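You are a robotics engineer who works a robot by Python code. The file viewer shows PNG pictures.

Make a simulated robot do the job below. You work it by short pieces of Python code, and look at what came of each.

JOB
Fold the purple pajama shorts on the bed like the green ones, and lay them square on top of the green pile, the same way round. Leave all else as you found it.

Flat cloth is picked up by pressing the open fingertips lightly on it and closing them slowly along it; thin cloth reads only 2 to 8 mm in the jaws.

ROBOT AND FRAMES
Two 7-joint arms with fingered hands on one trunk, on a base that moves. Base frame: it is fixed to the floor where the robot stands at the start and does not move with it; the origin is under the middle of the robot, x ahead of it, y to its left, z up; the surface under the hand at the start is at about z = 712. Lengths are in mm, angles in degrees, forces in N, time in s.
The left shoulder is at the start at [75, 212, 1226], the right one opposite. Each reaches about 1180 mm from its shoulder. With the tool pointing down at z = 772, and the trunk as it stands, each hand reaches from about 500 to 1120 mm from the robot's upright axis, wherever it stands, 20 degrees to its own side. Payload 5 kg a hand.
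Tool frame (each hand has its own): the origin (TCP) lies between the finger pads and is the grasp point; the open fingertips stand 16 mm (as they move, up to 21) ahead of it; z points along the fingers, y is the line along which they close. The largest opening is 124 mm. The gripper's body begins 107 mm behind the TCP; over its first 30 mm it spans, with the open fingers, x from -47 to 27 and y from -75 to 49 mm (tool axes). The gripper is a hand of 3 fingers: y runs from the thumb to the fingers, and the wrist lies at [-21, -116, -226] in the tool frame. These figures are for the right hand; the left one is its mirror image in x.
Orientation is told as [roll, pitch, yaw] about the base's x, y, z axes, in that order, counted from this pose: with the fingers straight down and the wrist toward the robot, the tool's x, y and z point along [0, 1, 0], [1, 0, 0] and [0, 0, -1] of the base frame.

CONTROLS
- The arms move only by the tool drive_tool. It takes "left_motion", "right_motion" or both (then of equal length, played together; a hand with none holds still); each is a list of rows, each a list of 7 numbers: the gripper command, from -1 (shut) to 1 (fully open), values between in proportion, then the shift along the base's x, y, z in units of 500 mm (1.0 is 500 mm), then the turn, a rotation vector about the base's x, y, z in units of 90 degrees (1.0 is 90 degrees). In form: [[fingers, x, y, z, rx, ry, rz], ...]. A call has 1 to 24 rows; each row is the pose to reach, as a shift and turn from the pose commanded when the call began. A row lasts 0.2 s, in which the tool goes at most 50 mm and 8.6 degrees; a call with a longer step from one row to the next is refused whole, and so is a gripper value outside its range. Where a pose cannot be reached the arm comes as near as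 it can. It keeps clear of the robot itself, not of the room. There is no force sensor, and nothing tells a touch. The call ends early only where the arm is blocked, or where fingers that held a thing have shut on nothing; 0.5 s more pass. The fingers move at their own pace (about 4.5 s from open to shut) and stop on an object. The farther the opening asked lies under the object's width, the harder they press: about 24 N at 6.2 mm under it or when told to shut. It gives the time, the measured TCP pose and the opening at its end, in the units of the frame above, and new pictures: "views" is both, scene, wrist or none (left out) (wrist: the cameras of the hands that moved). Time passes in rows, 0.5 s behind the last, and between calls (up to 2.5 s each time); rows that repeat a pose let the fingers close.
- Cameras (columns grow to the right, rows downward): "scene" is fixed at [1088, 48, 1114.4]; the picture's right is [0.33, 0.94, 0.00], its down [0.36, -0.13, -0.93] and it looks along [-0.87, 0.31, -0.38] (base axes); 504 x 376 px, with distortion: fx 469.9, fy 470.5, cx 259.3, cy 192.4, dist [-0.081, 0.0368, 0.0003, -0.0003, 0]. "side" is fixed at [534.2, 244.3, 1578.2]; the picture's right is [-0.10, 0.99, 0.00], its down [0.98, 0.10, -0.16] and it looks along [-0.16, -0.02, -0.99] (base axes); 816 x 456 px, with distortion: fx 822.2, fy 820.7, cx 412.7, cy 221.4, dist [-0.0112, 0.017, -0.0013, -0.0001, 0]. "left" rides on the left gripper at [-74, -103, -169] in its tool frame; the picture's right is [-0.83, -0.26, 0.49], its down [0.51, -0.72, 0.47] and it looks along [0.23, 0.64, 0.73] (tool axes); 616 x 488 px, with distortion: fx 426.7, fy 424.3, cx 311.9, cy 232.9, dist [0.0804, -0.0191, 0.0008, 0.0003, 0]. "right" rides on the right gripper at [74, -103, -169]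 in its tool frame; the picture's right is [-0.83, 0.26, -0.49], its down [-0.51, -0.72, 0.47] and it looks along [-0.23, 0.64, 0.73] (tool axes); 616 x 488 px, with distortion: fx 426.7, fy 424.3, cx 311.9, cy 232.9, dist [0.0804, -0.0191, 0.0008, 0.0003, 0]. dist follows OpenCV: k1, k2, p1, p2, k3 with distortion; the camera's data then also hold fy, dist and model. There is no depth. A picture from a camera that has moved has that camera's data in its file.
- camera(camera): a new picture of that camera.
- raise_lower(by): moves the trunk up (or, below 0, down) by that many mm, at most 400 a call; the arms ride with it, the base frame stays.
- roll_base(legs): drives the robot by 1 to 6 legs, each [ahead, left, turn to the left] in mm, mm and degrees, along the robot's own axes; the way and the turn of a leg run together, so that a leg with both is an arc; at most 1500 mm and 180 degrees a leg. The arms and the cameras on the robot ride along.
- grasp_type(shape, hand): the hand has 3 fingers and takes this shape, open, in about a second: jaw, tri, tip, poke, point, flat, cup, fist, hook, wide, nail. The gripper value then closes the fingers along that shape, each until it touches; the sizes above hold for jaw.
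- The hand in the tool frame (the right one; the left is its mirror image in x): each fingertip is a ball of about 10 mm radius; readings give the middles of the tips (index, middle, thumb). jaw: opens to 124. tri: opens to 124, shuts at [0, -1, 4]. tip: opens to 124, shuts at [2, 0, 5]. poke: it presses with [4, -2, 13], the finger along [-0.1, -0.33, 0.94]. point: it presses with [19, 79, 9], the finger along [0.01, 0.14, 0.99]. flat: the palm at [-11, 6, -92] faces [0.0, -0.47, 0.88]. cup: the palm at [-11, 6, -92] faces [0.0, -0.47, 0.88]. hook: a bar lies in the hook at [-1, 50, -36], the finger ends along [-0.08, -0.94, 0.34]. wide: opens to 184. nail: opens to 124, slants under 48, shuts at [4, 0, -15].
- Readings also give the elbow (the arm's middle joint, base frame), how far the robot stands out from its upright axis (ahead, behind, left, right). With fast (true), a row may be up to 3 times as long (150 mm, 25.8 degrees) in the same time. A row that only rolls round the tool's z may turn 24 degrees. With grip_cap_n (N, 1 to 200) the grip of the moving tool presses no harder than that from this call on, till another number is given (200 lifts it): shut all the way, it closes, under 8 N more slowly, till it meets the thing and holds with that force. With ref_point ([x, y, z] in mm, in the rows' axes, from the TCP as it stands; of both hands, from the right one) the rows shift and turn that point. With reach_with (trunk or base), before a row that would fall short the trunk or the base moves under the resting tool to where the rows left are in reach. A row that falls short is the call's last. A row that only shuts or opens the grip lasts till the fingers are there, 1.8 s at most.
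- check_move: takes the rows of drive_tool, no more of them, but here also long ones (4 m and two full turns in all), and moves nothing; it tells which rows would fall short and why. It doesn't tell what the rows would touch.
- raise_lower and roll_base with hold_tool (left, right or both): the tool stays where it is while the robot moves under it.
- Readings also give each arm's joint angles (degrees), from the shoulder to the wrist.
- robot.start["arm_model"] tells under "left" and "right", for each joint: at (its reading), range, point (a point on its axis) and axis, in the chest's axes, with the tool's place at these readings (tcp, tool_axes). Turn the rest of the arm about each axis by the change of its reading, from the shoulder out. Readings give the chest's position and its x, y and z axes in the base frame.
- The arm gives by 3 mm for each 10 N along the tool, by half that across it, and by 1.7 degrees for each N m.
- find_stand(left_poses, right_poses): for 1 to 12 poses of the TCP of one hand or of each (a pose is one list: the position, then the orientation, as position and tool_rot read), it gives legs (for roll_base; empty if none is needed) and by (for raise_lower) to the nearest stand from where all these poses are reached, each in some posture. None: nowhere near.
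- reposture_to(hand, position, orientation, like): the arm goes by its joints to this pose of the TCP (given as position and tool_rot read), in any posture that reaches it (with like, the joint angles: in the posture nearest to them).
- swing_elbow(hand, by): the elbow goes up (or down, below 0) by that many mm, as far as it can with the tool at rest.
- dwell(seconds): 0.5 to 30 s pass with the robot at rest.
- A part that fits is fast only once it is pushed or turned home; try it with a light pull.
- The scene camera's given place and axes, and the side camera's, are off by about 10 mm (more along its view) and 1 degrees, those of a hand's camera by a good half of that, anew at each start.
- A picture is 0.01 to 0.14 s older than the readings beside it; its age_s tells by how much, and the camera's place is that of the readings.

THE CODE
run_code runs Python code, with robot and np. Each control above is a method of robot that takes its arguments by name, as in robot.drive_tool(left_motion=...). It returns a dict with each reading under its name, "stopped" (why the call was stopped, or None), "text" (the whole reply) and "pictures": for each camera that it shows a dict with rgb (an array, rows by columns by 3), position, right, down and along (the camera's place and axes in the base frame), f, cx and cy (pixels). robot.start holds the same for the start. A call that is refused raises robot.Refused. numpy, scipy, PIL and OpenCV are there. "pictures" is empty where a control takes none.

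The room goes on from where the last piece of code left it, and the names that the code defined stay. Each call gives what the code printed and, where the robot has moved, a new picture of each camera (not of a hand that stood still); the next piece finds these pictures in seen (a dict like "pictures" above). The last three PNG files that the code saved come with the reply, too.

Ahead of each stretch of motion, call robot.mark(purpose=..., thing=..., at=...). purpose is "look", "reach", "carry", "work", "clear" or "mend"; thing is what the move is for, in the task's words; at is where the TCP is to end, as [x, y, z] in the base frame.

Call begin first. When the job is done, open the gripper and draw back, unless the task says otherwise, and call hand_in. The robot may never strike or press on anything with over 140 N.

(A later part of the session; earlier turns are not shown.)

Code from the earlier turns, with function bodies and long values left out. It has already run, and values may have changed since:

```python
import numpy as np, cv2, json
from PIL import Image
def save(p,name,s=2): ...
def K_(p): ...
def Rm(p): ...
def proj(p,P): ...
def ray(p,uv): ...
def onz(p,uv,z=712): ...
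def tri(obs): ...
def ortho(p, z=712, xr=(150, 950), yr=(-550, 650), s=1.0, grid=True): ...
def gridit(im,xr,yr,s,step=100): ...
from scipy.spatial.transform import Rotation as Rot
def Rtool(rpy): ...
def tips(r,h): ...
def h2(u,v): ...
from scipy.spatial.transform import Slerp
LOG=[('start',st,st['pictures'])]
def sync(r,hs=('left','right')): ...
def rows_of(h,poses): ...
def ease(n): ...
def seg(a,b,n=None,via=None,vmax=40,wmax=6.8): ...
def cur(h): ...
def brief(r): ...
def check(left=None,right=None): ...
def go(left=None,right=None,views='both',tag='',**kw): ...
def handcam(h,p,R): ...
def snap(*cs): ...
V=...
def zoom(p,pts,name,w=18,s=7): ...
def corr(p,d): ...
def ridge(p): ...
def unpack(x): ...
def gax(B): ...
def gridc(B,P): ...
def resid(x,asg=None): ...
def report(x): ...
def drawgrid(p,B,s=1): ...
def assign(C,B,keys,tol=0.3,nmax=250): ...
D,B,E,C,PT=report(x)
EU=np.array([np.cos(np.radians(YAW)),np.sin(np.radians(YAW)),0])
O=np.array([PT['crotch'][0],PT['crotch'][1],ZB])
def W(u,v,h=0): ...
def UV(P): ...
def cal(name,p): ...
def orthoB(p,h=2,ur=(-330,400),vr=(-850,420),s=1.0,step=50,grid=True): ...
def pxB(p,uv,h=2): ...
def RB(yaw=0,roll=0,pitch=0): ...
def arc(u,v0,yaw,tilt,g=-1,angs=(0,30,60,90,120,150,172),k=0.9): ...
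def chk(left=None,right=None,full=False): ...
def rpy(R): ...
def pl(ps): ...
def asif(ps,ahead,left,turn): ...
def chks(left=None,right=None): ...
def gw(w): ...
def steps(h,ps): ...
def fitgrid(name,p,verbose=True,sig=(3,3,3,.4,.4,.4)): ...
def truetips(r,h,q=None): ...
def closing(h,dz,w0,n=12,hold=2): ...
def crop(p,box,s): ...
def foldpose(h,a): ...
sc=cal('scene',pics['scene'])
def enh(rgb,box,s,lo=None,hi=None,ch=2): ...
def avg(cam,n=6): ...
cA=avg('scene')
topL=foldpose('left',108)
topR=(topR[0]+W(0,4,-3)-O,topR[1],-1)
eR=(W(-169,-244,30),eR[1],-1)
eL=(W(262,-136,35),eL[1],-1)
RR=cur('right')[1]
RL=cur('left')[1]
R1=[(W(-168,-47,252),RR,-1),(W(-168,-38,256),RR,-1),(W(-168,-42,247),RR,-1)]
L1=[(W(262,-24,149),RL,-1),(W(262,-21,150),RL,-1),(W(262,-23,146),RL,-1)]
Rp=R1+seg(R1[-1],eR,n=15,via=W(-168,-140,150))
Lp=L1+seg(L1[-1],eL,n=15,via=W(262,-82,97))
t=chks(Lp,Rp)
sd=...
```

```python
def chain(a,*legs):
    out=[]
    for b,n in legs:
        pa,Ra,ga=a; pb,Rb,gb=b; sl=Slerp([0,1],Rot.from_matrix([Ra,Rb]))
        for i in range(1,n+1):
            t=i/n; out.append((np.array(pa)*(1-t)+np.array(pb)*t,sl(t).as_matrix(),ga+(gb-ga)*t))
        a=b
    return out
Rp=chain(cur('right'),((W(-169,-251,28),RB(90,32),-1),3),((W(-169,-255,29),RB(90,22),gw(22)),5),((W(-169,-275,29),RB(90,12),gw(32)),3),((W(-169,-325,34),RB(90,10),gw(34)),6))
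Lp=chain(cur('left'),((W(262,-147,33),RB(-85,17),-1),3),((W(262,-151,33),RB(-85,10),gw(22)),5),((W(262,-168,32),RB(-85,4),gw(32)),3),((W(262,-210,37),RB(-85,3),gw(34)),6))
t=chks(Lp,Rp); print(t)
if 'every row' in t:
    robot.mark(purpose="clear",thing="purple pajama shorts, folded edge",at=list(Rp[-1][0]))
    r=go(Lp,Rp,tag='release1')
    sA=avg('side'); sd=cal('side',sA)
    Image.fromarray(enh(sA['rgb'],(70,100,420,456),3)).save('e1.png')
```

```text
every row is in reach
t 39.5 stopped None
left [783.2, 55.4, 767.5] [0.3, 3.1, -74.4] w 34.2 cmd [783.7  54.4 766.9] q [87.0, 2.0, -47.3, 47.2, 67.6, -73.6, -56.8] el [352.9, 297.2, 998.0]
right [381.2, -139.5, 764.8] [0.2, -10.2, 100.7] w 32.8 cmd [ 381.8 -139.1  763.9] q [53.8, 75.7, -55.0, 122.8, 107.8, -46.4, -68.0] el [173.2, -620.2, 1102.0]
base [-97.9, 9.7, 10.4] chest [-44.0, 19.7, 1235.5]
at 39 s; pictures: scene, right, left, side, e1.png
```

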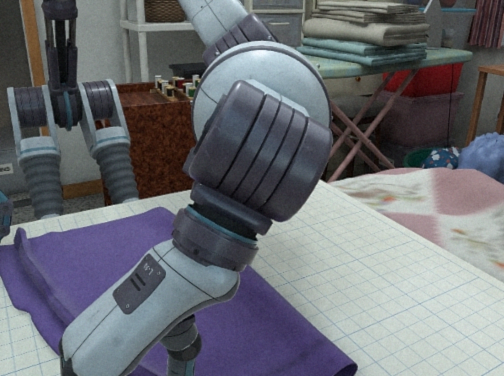

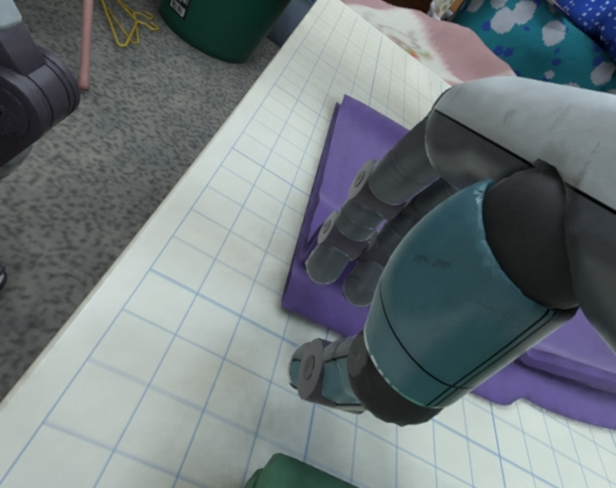

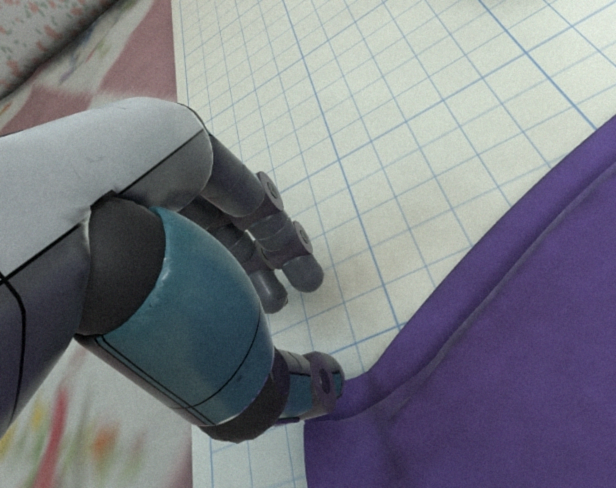

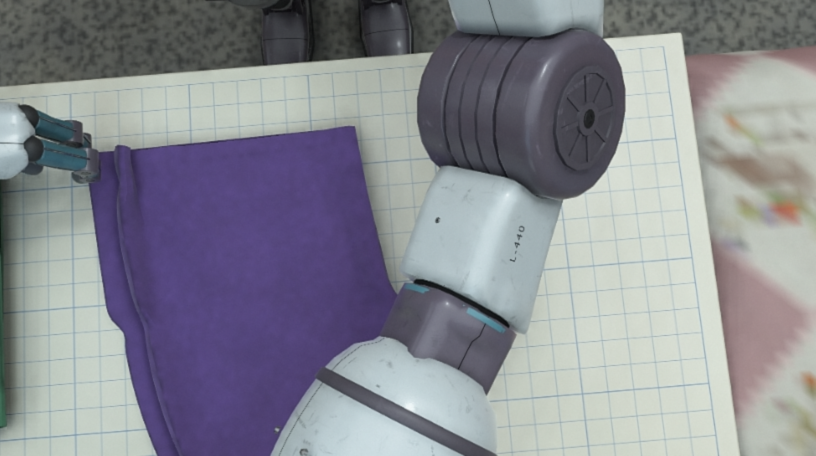

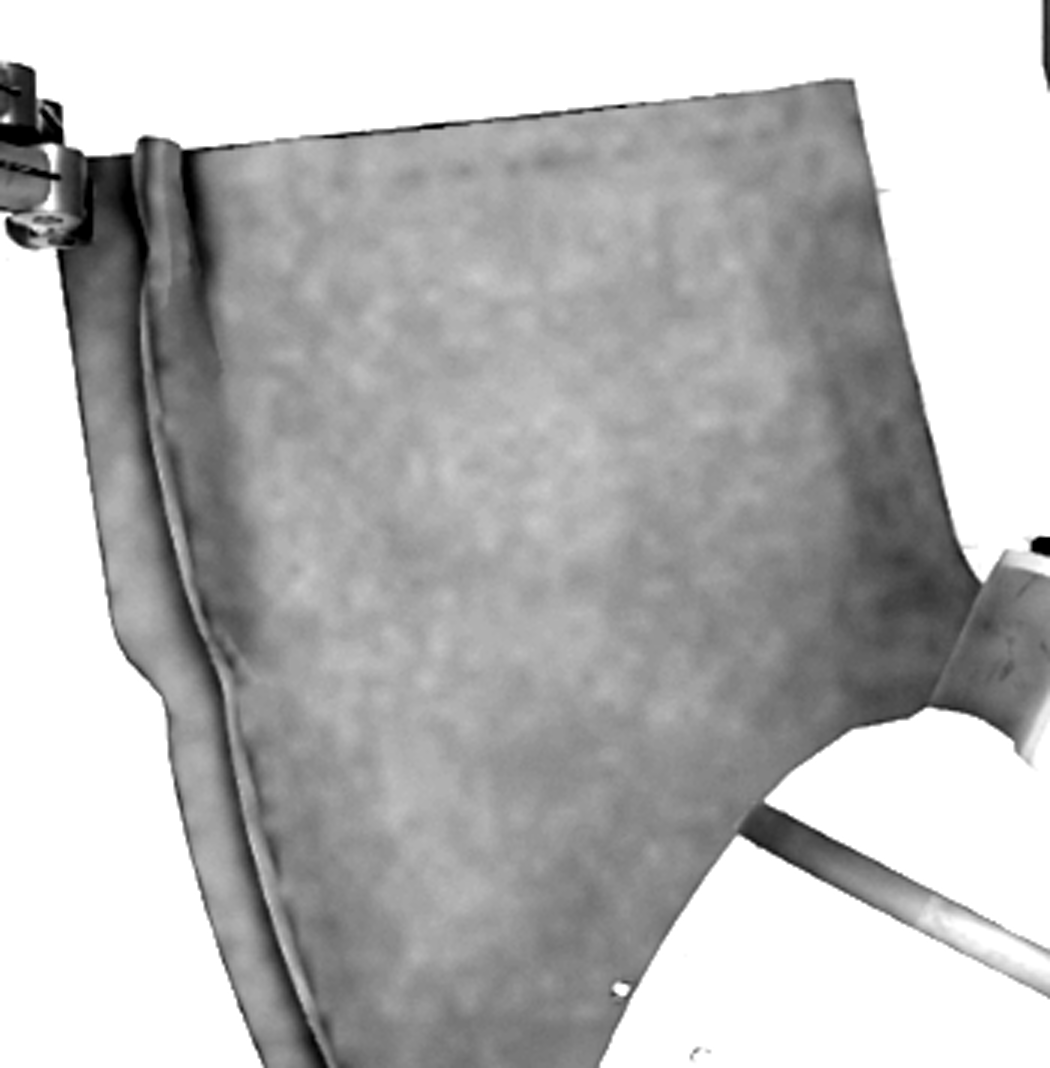

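```python
sA=avg('side'); cA=avg('scene'); rA=avg('right'); lA=avg('left')
Image.fromarray(crop(cA,(0,190,250,376),4)).save('c1.png')
Image.fromarray(np.hstack([crop(rA,(250,150,616,450),2),crop(lA,(250,150,616,450),2)])).save('c2.png')
Image.fromarray(enh(sA['rgb'],(70,100,420,456),2)).save('e1.png')
```

```text
at 39 s; pictures: c1.png, c2.png, e1.png
```

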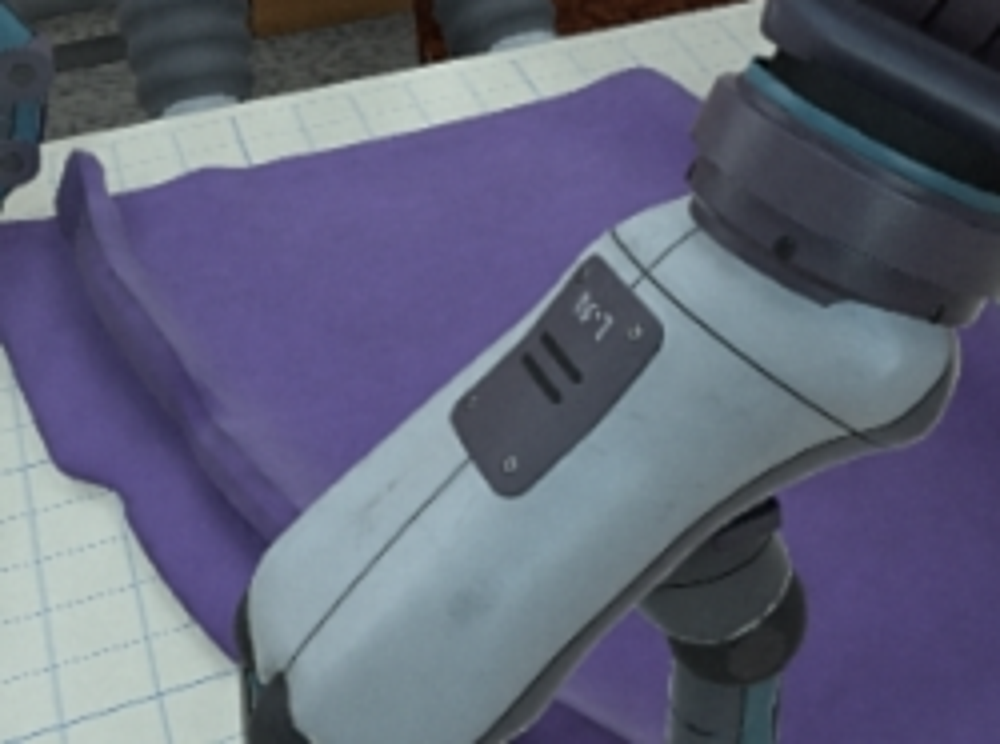

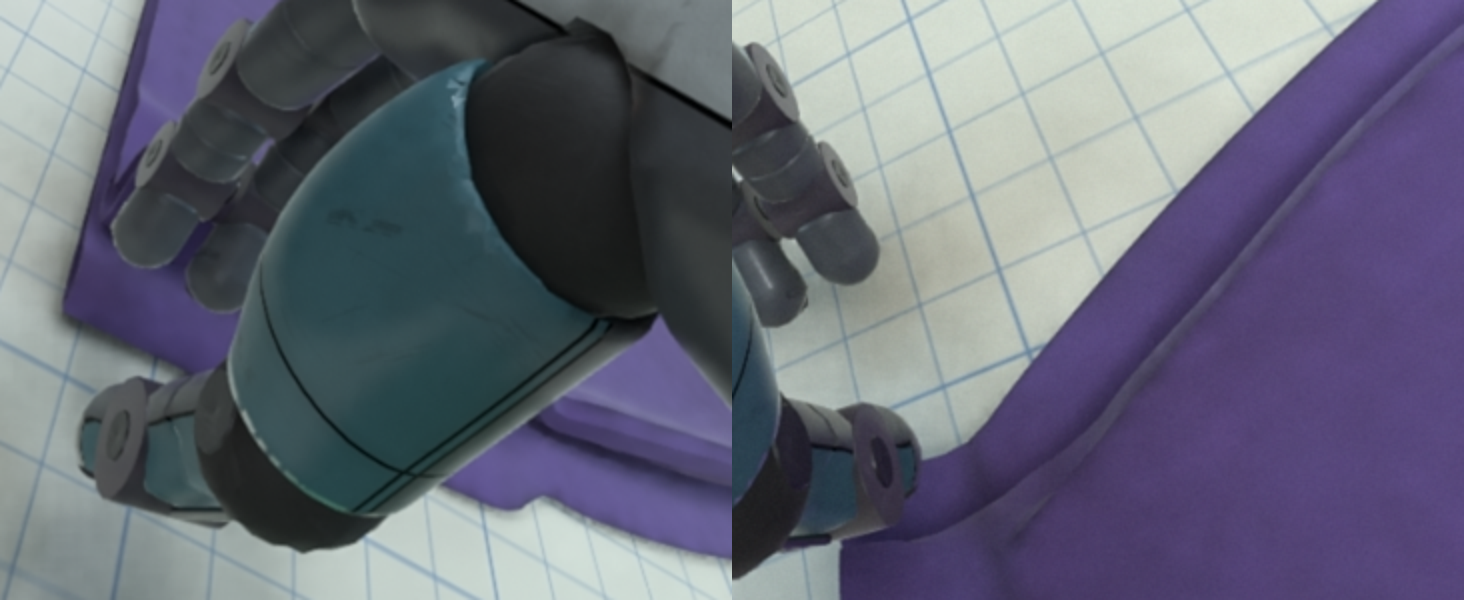

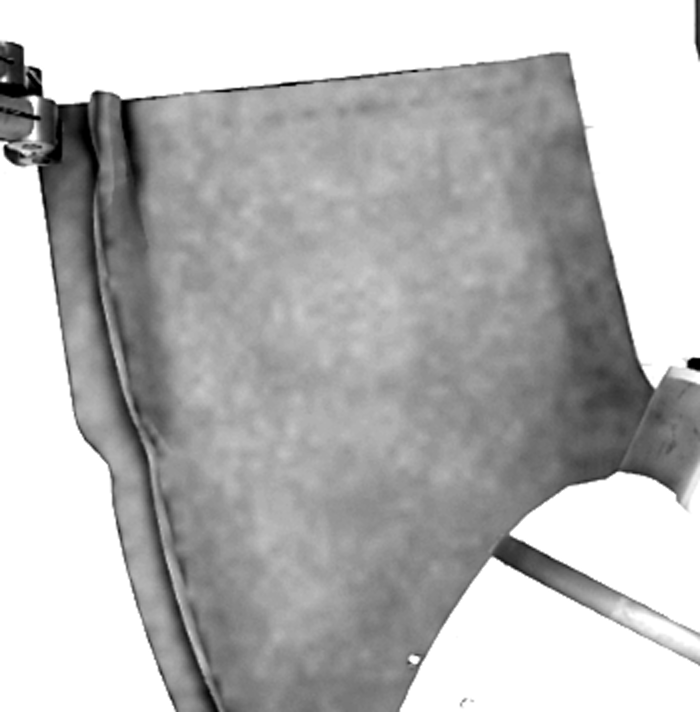

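```python
BASE=np.array(r['robot x, y, heading']); print(UV([BASE[0],BASE[1],0]))
# pitch sign test
print((RB(0,0,-45)[:,2]@EU).round(2))
def plan2(vL,vR,pit=-50):
    out=[]
    for v in (vL,vR):
        out.append([(W(15,v,60),RB(0),0),(W(15,v,16),RB(0),0),(W(60,v-100,290),RB(0),0),(W(110,v-382,280),RB(0),0),(W(0,v-382,170),RB(0,0,-10),0),(W(-100,v-382,80),RB(0,0,pit*.7),0),(W(-158,v-382,45),RB(0,0,pit),0),(W(-215,v-382,70),RB(0,0,pit),0),(W(-200,v-382,170),RB(0,0,-15),0)])
    return out
Lq,Rq=plan2(-10,-262)
Lq=[(W(60,-50,130),RB(-30),0)]*3+Lq; Rq=[(W(-130,-260,110),RB(30),0),(W(-130,-215,20),RB(0),0),(W(-130,-320,20),RB(0),0)]+Rq
for s in [(-150,-240,0),(-200,-240,0),(-250,-240,0),(-300,-240,0),(-200,-300,0),(-250,-300,0),(-250,-180,0),(-200,-100,-15),(-250,-100,-15)]:
    print(s,chks(asif(Lq,*s),asif(Rq,*s)))
```

```text
[[-612.43542816  -89.26124311 -729.90783725]]
0.71
(-150, -240, 0) every row is in reach
(-200, -240, 0) every row is in reach
(-250, -240, 0) every row is in reach
(-300, -240, 0) every row is in reach
(-200, -300, 0) every row is in reach
(-250, -300, 0) every row is in reach
(-250, -180, 0) every row is in reach
(-200, -100, -15) every row is in reach
(-250, -100, -15) every row is in reach
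at 39 s; pictures: scene, side
```

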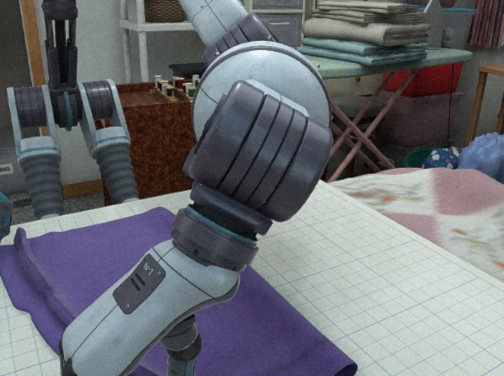

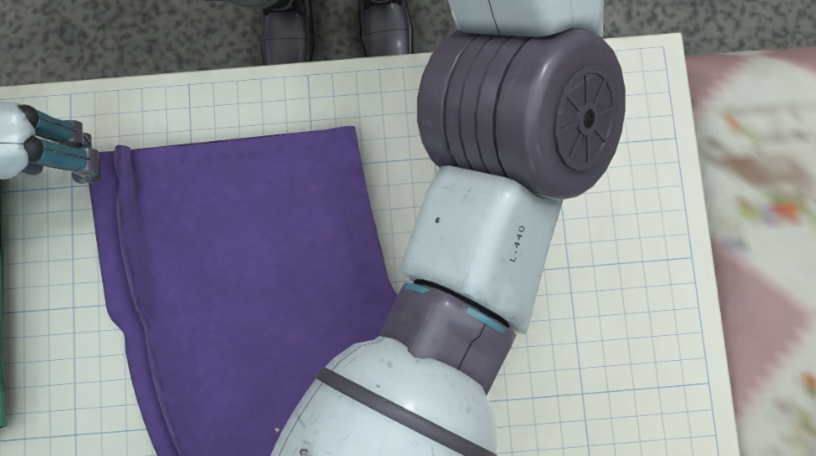

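```python
print(UV(onz(C['r2'],[(450,420),(473,487)],0)).round())
print('headboard/pillow',UV(onz(C['r2'],[(343,40),(575,75)],730)).round())
Image.fromarray(crop(V['r2'],(340,330,616,488),3)).save('c1.png')
```

```text
[[ -336. -1537.  -730.]
 [ -518. -1523.  -730.]]
headboard/pillow [[  326.  -845.     0.]
 [  505. -1823.     0.]]
at 39 s; pictures: c1.png
```

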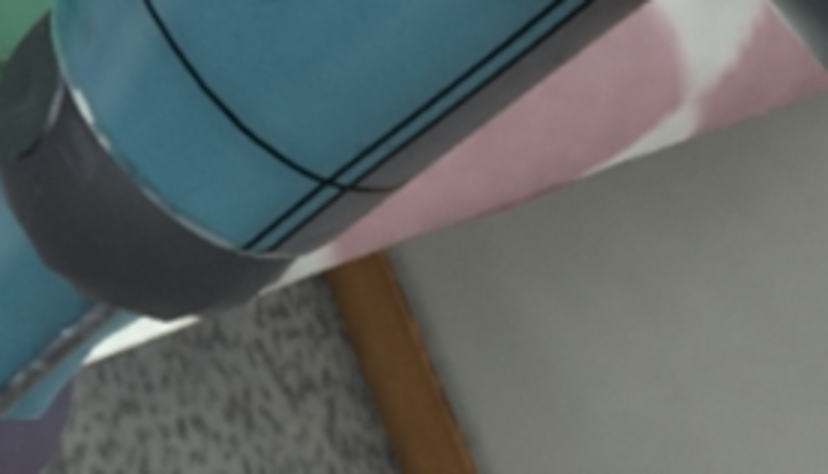

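```python
tL=(W(215,225,95),RB(0),gw(60)); tR=(W(74,25,70),RB(0),gw(72))
Lp=seg(cur('left'),tL,n=16,via=W(250,-130,170)); Rp=seg(cur('right'),tR,n=16,via=W(-130,-300,170))
print(steps('left',Lp),steps('right',Rp)); t=chks(Lp,Rp); print(t)
if 'every row' in t:
    robot.mark(purpose="reach",thing="purple pajama shorts, cross-fold line",at=list(W(-126,-215,70)))
    r=go(Lp,Rp,tag='lift1',views=None)
    if not r['stopped']:
        r=robot.roll_base(legs=[[-200,-240,0]]); sync(r); brief(r); BASE=np.array(r['robot x, y, heading'])
        r['pictures'].update(snap('side','scene','left','right')); LOG.append(('rolled3',r,r['pictures']))
        print(UV([cur('left')[0],cur('right')[0]]),r['left_fingertips'],r['right_fingertips'])
        qL,TL=truetips(r,'left'); qR,TR=truetips(r,'right')
```

```text
(np.float64(40.4), np.float64(6.6)) (np.float64(42.2), np.float64(7.0))
every row is in reach
t 43.8 stopped None
left [656.0, 474.4, 825.0] [-0.1, 0.0, 10.6] w 58.8 cmd [656.3 473.  824.9] q [63.2, 40.4, -28.6, 95.4, 34.8, -74.6, 26.5] el [119.9, 567.0, 936.0]
right [554.1, 251.1, 799.7] [0.1, 0.0, 10.9] w 70.0 cmd [555.1 250.2 799.9] q [71.5, 13.5, -61.6, 104.8, 12.2, -95.3, 62.6] el [357.2, -206.0, 894.1]
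base [-97.9, 9.7, 10.3] chest [-43.9, 19.8, 1235.4]
t 46.6 stopped None
left [500.6, 208.7, 822.8] [-0.1, 0.1, 10.6] w 58.8 cmd [500.6 208.7 822.8] q [63.1, 40.4, -28.6, 95.4, 34.8, -74.5, 26.5] el [-35.9, 300.0, 935.9]
right [399.4, -14.6, 799.2] [0.0, 0.1, 10.9] w 70.0 cmd [399.4 -14.6 799.2] q [71.5, 13.6, -61.6, 104.8, 12.2, -95.3, 62.6] el [201.2, -472.2, 893.0]
base [-254.2, -257.2, 10.2] chest [-198.2, -245.6, 1235.3]
[[  12.70359588   -5.56864713   92.89216275]
 [-128.42905697 -206.03286913   69.29216275]] [[-8.1, 39.4, 5.3], [16.0, 38.5, 4.5], [0.2, -40.6, 2.7]] [[9.0, 45.4, 4.8], [-16.3, 46.2, 5.0], [0.0, -46.8, 2.6]]
left n 400 d [-5.2   2.19  0.81 -0.14 -0.23  0.06] med 0.16
left told [[52.1, -13.8, 87.5], [51.2, 10.3, 88.3], [-27.9, -5.3, 90.3]] 
   true [[52.5, -9.2, 88.2], [51.7, 14.9, 88.9], [-27.4, -0.5, 90.9]]
right n 400 d [ 1.2   0.36  1.44 -0.2  -0.09  0.03] med 0.05
right told [[-83.1, -196.9, 64.4], [-82.2, -222.2, 64.2], [-175.2, -206.1, 66.8]] 
   true [[-81.4, -198.3, 64.4], [-80.5, -223.6, 64.2], [-173.6, -207.7, 66.4]]
at 47 s; pictures: scene, right, left, side
```

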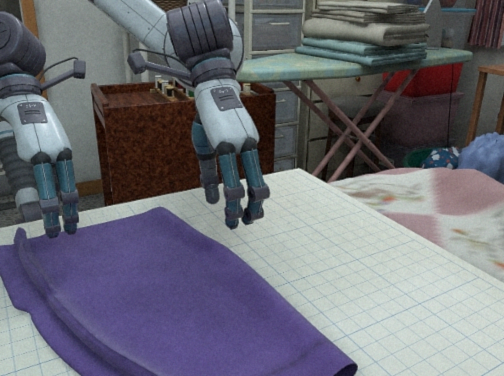

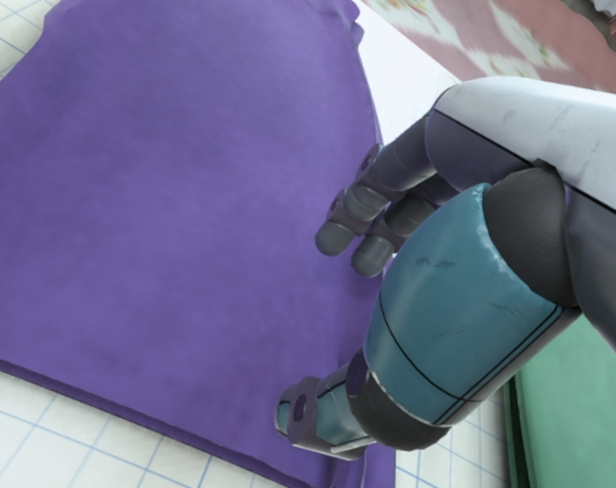

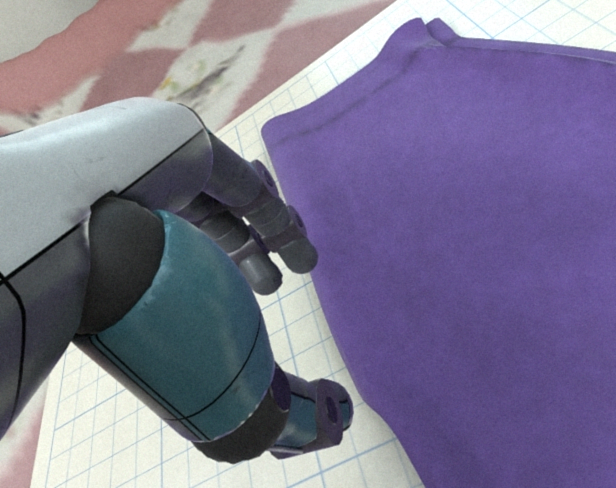

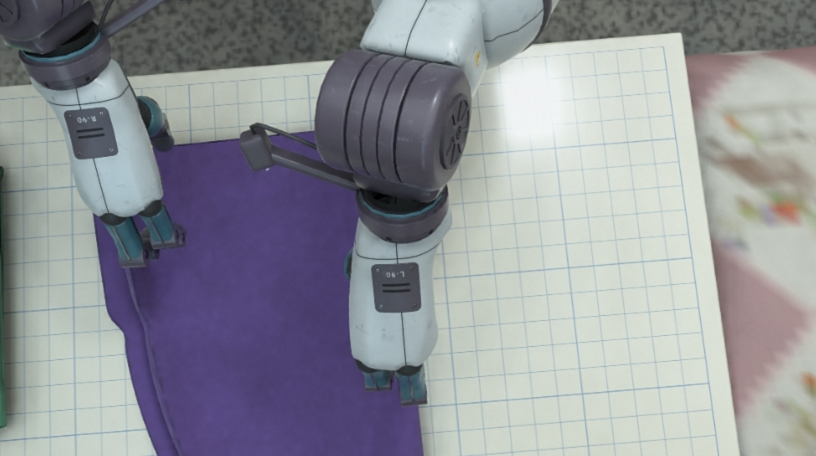

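```python
Rs=RB(0,0,-1.4); g=gw(72)
Rp=chain(cur('right'),((W(-128,-212,35),Rs,g),2),((W(-128,-226,20.5),Rs,g),2),((W(-128,-245,19.8),Rs,g),2),((W(-128,-322,19.8),Rs,g),8),((W(-124,-334,30),Rs,g),2),((W(-100,-334,58),Rs,g),2))
t=chks(None,Rp); print(t)
if 'every row' in t:
    robot.mark(purpose="work",thing="smooth the edge of the purple pajama shorts",at=list(Rp[-1][0]))
    r=go(right=Rp,tag='smooth1')
    sA=avg('side'); cA=avg('scene')
    Image.fromarray(crop(cA,(0,190,250,376),4)).save('c1.png')
    Image.fromarray(enh(sA['rgb'],(70,100,420,456),2)).save('e1.png')
```

```text
every row is in reach
t 50.7 stopped None
left [499.8, 207.4, 824.2] [0.0, 0.0, 10.6] w 58.8 cmd [500.6 208.7 822.8] q [63.1, 40.4, -28.6, 95.4, 34.8, -74.5, 26.5] el [-35.9, 300.0, 935.9]
right [449.8, -136.1, 788.8] [0.0, -1.4, 10.9] w 71.8 cmd [ 451.2 -135.   787.9] q [69.3, 27.0, -57.4, 109.3, 16.7, -87.2, 58.7] el [187.9, -585.1, 907.0]
base [-254.6, -257.6, 10.2] chest [-199.6, -246.8, 1235.5]
at 51 s; pictures: scene, right, side, c1.png, e1.png
```

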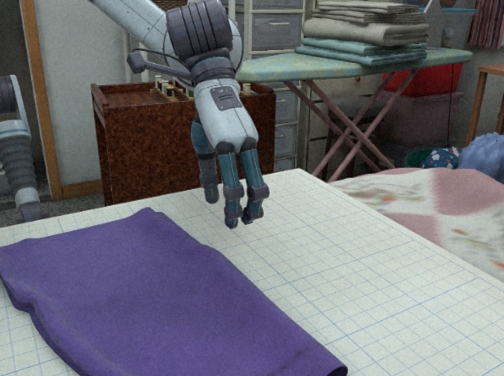

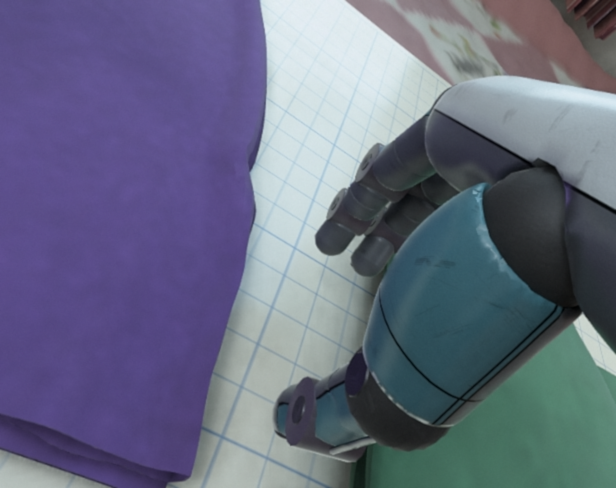

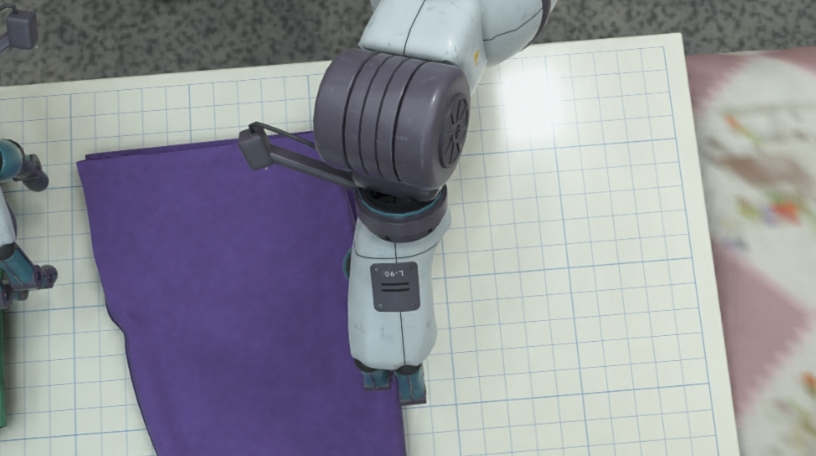

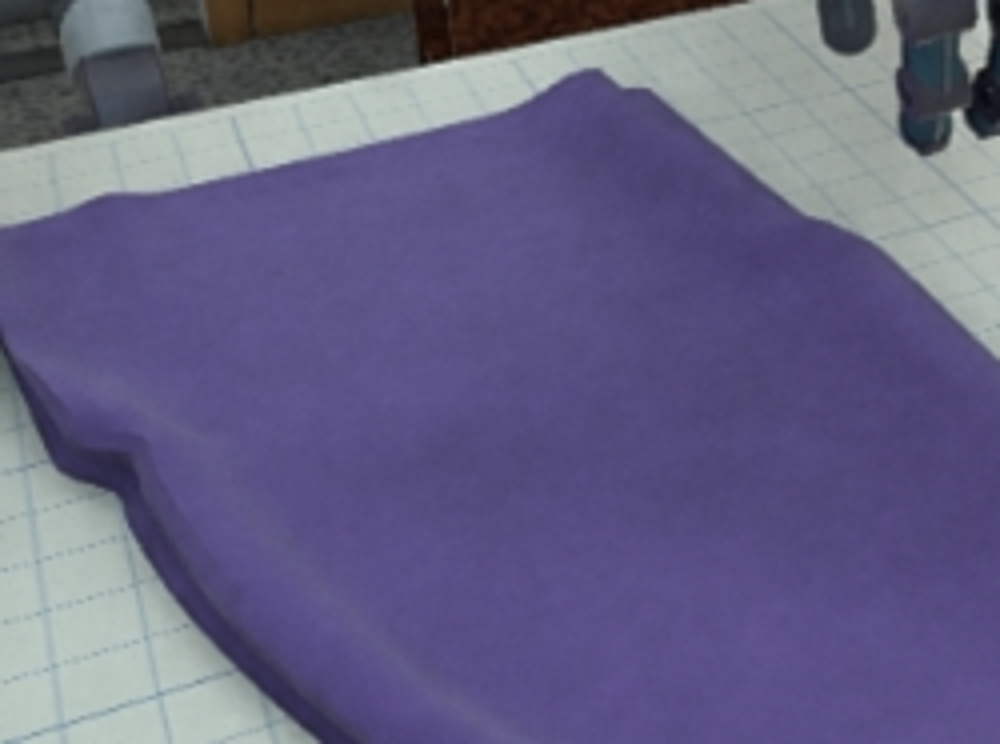

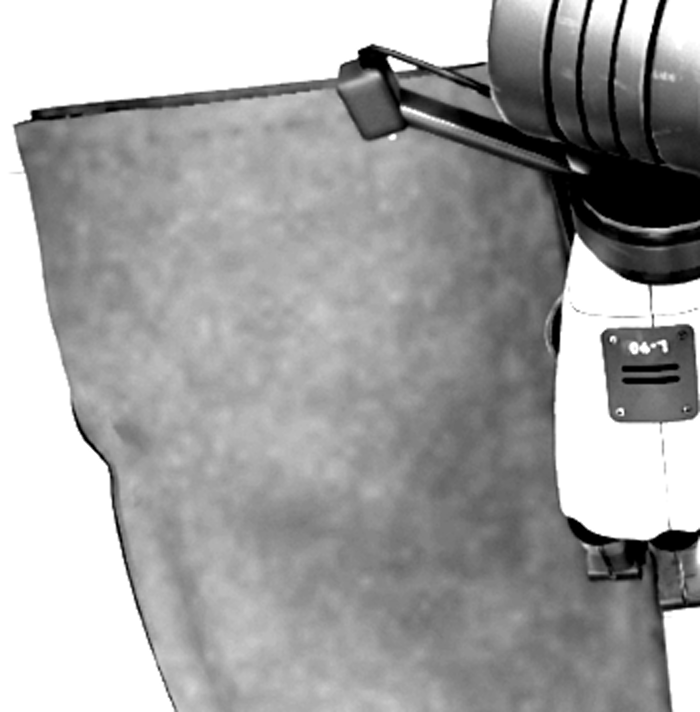

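```python
rA=avg('right'); lA=avg('left'); qR=fitgrid('right',rA); qL=fitgrid('left',lA); sd=cal('side',sA); sc=cal('scene',cA)
def enhB(p,h,ur,vr,s):
    im=orthoB(p,h=h,ur=ur,vr=vr,s=s,grid=False).astype(np.float32)
    m=(im[...,2]-im[...,1])>20; g=im.mean(2); lo,hi=np.percentile(g[m],[0.3,99.7])
    g=np.clip((g-lo+3)/(hi-lo+15),0,1)*255
    return gridit(np.repeat(g.astype(np.uint8)[...,None],3,2),ur,vr,s,25)
Image.fromarray(np.hstack([enhB(p,4,(-100,110),(-330,-210),3.5) for p in (sd,sc,qR)])).save('o1.png')
Image.fromarray(np.hstack([enhB(p,4,(-100,110),(-80,40),3.5) for p in (sc,qL)])).save('o2.png')
Image.fromarray(np.hstack([orthoB(p,h=5,ur=(-230,330),vr=(-350,60),s=1.4) for p in (sc,qL)])).save('o3.png')
```

```text
right n 400 d [-0.55 -1.5   1.36 -0.02 -0.1   0.13] med 0.16
left n 400 d [-5.51  1.94  1.75 -0.12 -0.27  0.05] med 0.13
at 51 s; pictures: o1.png, o2.png, o3.png
```

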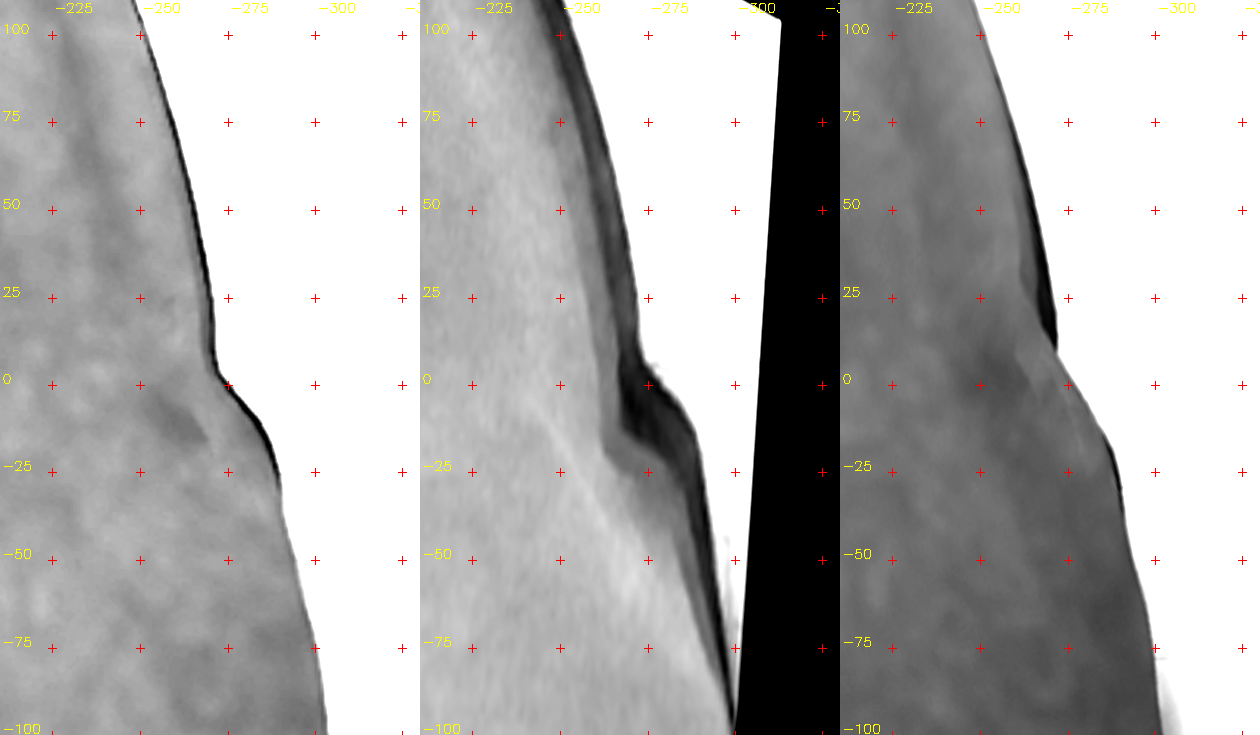

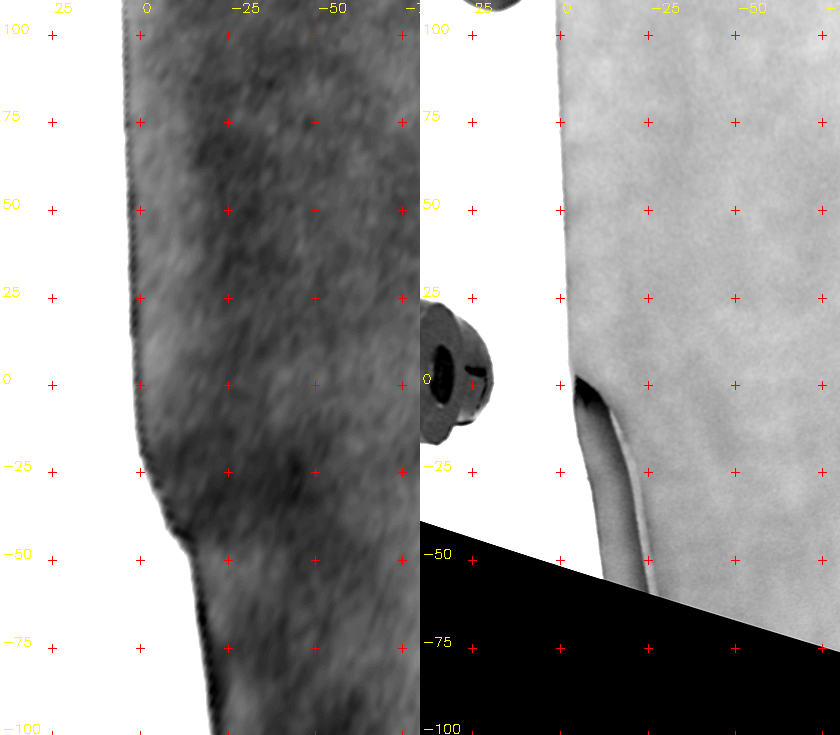

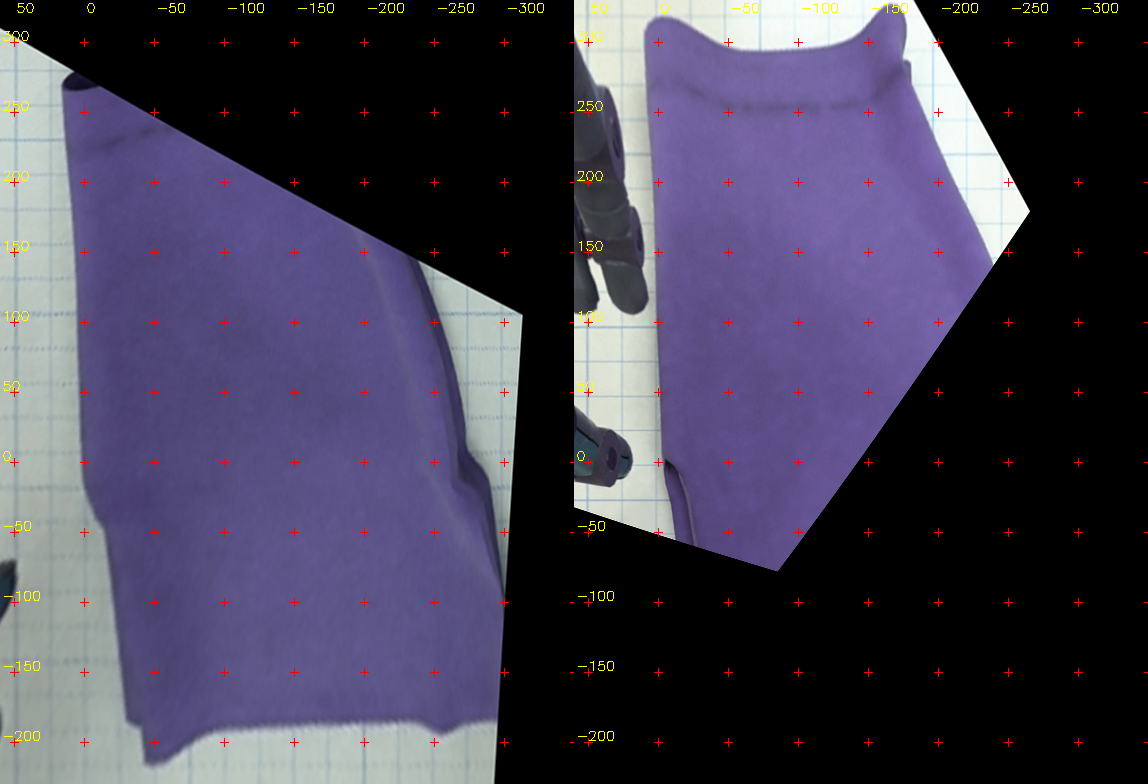

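```python
offL=np.array([0.4,4.6,0.6]); offR=np.array([1.6,-1.5,0.0])
g=gw(64); Rs=RB(0,0,-1.4)
gL=(W(*(np.array([16,-24,16.0])-offL)),Rs,g); gR=(W(*(np.array([16,-252,16.0])-offR)),Rs,g)
Lp=seg(cur('left'),gL,n=10,via=gL[0]+[0,0,45]); Rp=seg(cur('right'),gR,n=10,via=gR[0]+[0,0,75])
print(steps('left',Lp),steps('right',Rp),UV([p[0] for p in Rp]).round().tolist()); t=chks(Lp,Rp); print(t)
if 'every row' in t:
    robot.mark(purpose="reach",thing="purple pajama shorts, cross-fold line",at=list(gR[0]))
    r=go(Lp,Rp,tag='down2')
    print(r['left_fingertips'],r['right_fingertips'])
    qL,TL=truetips(r,'left'); qR,TR=truetips(r,'right')
```

```text
(np.float64(10.1), np.float64(0.2)) (np.float64(24.0), np.float64(0.0)) [[-86.0, -324.0, 62.0], [-68.0, -311.0, 66.0], [-49.0, -296.0, 68.0], [-30.0, -283.0, 68.0], [-14.0, -271.0, 64.0], [-2.0, -262.0, 57.0], [7.0, -256.0, 48.0], [12.0, -252.0, 36.0], [14.0, -251.0, 25.0], [14.0, -250.0, 16.0]]
every row is in reach
t 53.1 stopped None
left [506.7, 185.1, 749.3] [0.2, -1.4, 10.8] w 62.0 cmd [507.7 186.6 745.3] q [59.1, 37.1, -30.5, 92.1, 28.7, -67.5, 28.0] el [-44.1, 275.0, 904.9]
right [546.7, -32.1, 748.3] [0.1, -1.4, 10.9] w 64.8 cmd [548.  -31.6 745.9] q [75.7, 13.1, -59.3, 83.6, 15.1, -77.0, 55.3] el [225.0, -464.1, 919.9]
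base [-254.5, -257.6, 10.2] chest [-200.0, -247.0, 1235.5]
[[-8.7, 40.4, 4.9], [15.8, 40.4, 4.1], [0.2, -41.4, 3.2]] [[8.8, 42.3, 4.7], [-16.1, 41.7, 5.2], [-0.4, -42.5, 3.2]]
left n 400 d [-5.66  0.87  1.08 -0.01 -0.24 -0.05] med 0.17
left told [[54.8, -38.6, 15.5], [54.8, -14.1, 16.3], [-27.0, -29.7, 15.2]] 
   true [[56.1, -34.0, 16.7], [56.1, -9.5, 17.5], [-25.7, -24.9, 16.5]]
right n 196 d [ 0.51  0.88  2.71 -0.19 -0.42  0.04] med 0.13
right told [[55.4, -241.8, 14.7], [54.9, -266.7, 14.2], [-29.4, -251.2, 14.2]] 
   true [[57.6, -244.3, 13.9], [57.1, -269.2, 13.5], [-27.2, -253.6, 12.8]]
at 53 s; pictures: scene, right, left, side
```

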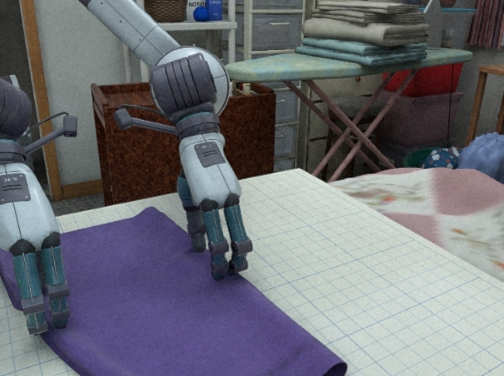

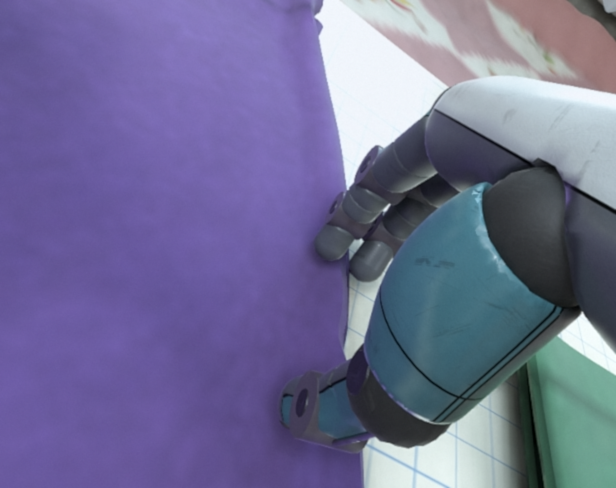

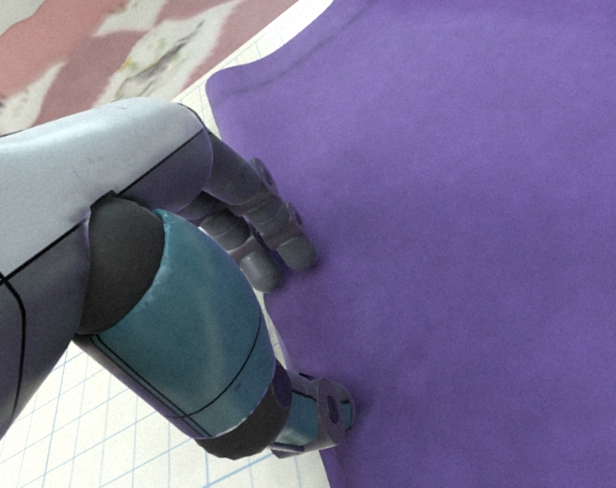

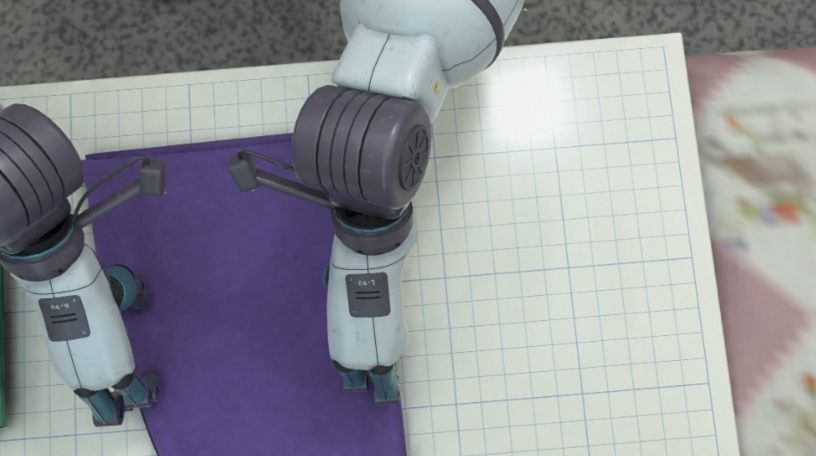

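```python
robot.mark(purpose="reach",thing="purple pajama shorts, cross-fold line",at=list(gR[0]))
r=go(closing('left',0,64,n=15,hold=2),closing('right',-1.3,64,n=15,hold=2),tag='close2')
print(r['left_fingertips'],r['right_fingertips'])
cA=avg('scene')
Image.fromarray(np.hstack([crop(r['pictures']['left'],(200,220,420,440),3),crop(r['pictures']['right'],(210,220,430,440),3)])).save('c1.png')
Image.fromarray(crop(cA,(0,190,360,376),3)).save('c2.png')
```

```text
t 60.3 stopped None
left [506.5, 184.8, 748.4] [0.2, -1.5, 10.7] w 8.5 cmd [507.7 186.6 745.3] q [59.1, 37.1, -30.5, 92.1, 28.8, -67.4, 27.9] el [-45.0, 275.1, 905.0]
right [546.7, -32.7, 746.6] [0.1, -1.5, 10.8] w 7.5 cmd [548.  -31.6 744.6] q [75.6, 13.1, -59.4, 83.5, 14.9, -76.9, 55.4] el [223.9, -465.0, 919.1]
base [-254.5, -257.6, 10.2] chest [-199.8, -247.0, 1235.4]
[[-8.4, 11.4, 4.1], [16.1, 12.1, 3.6], [-0.6, -7.1, 0.7]] [[9.4, 12.4, 4.1], [-14.6, 11.1, 3.2], [1.2, -6.0, 0.6]]
at 60 s; pictures: scene, right, left, side, c1.png, c2.png
```

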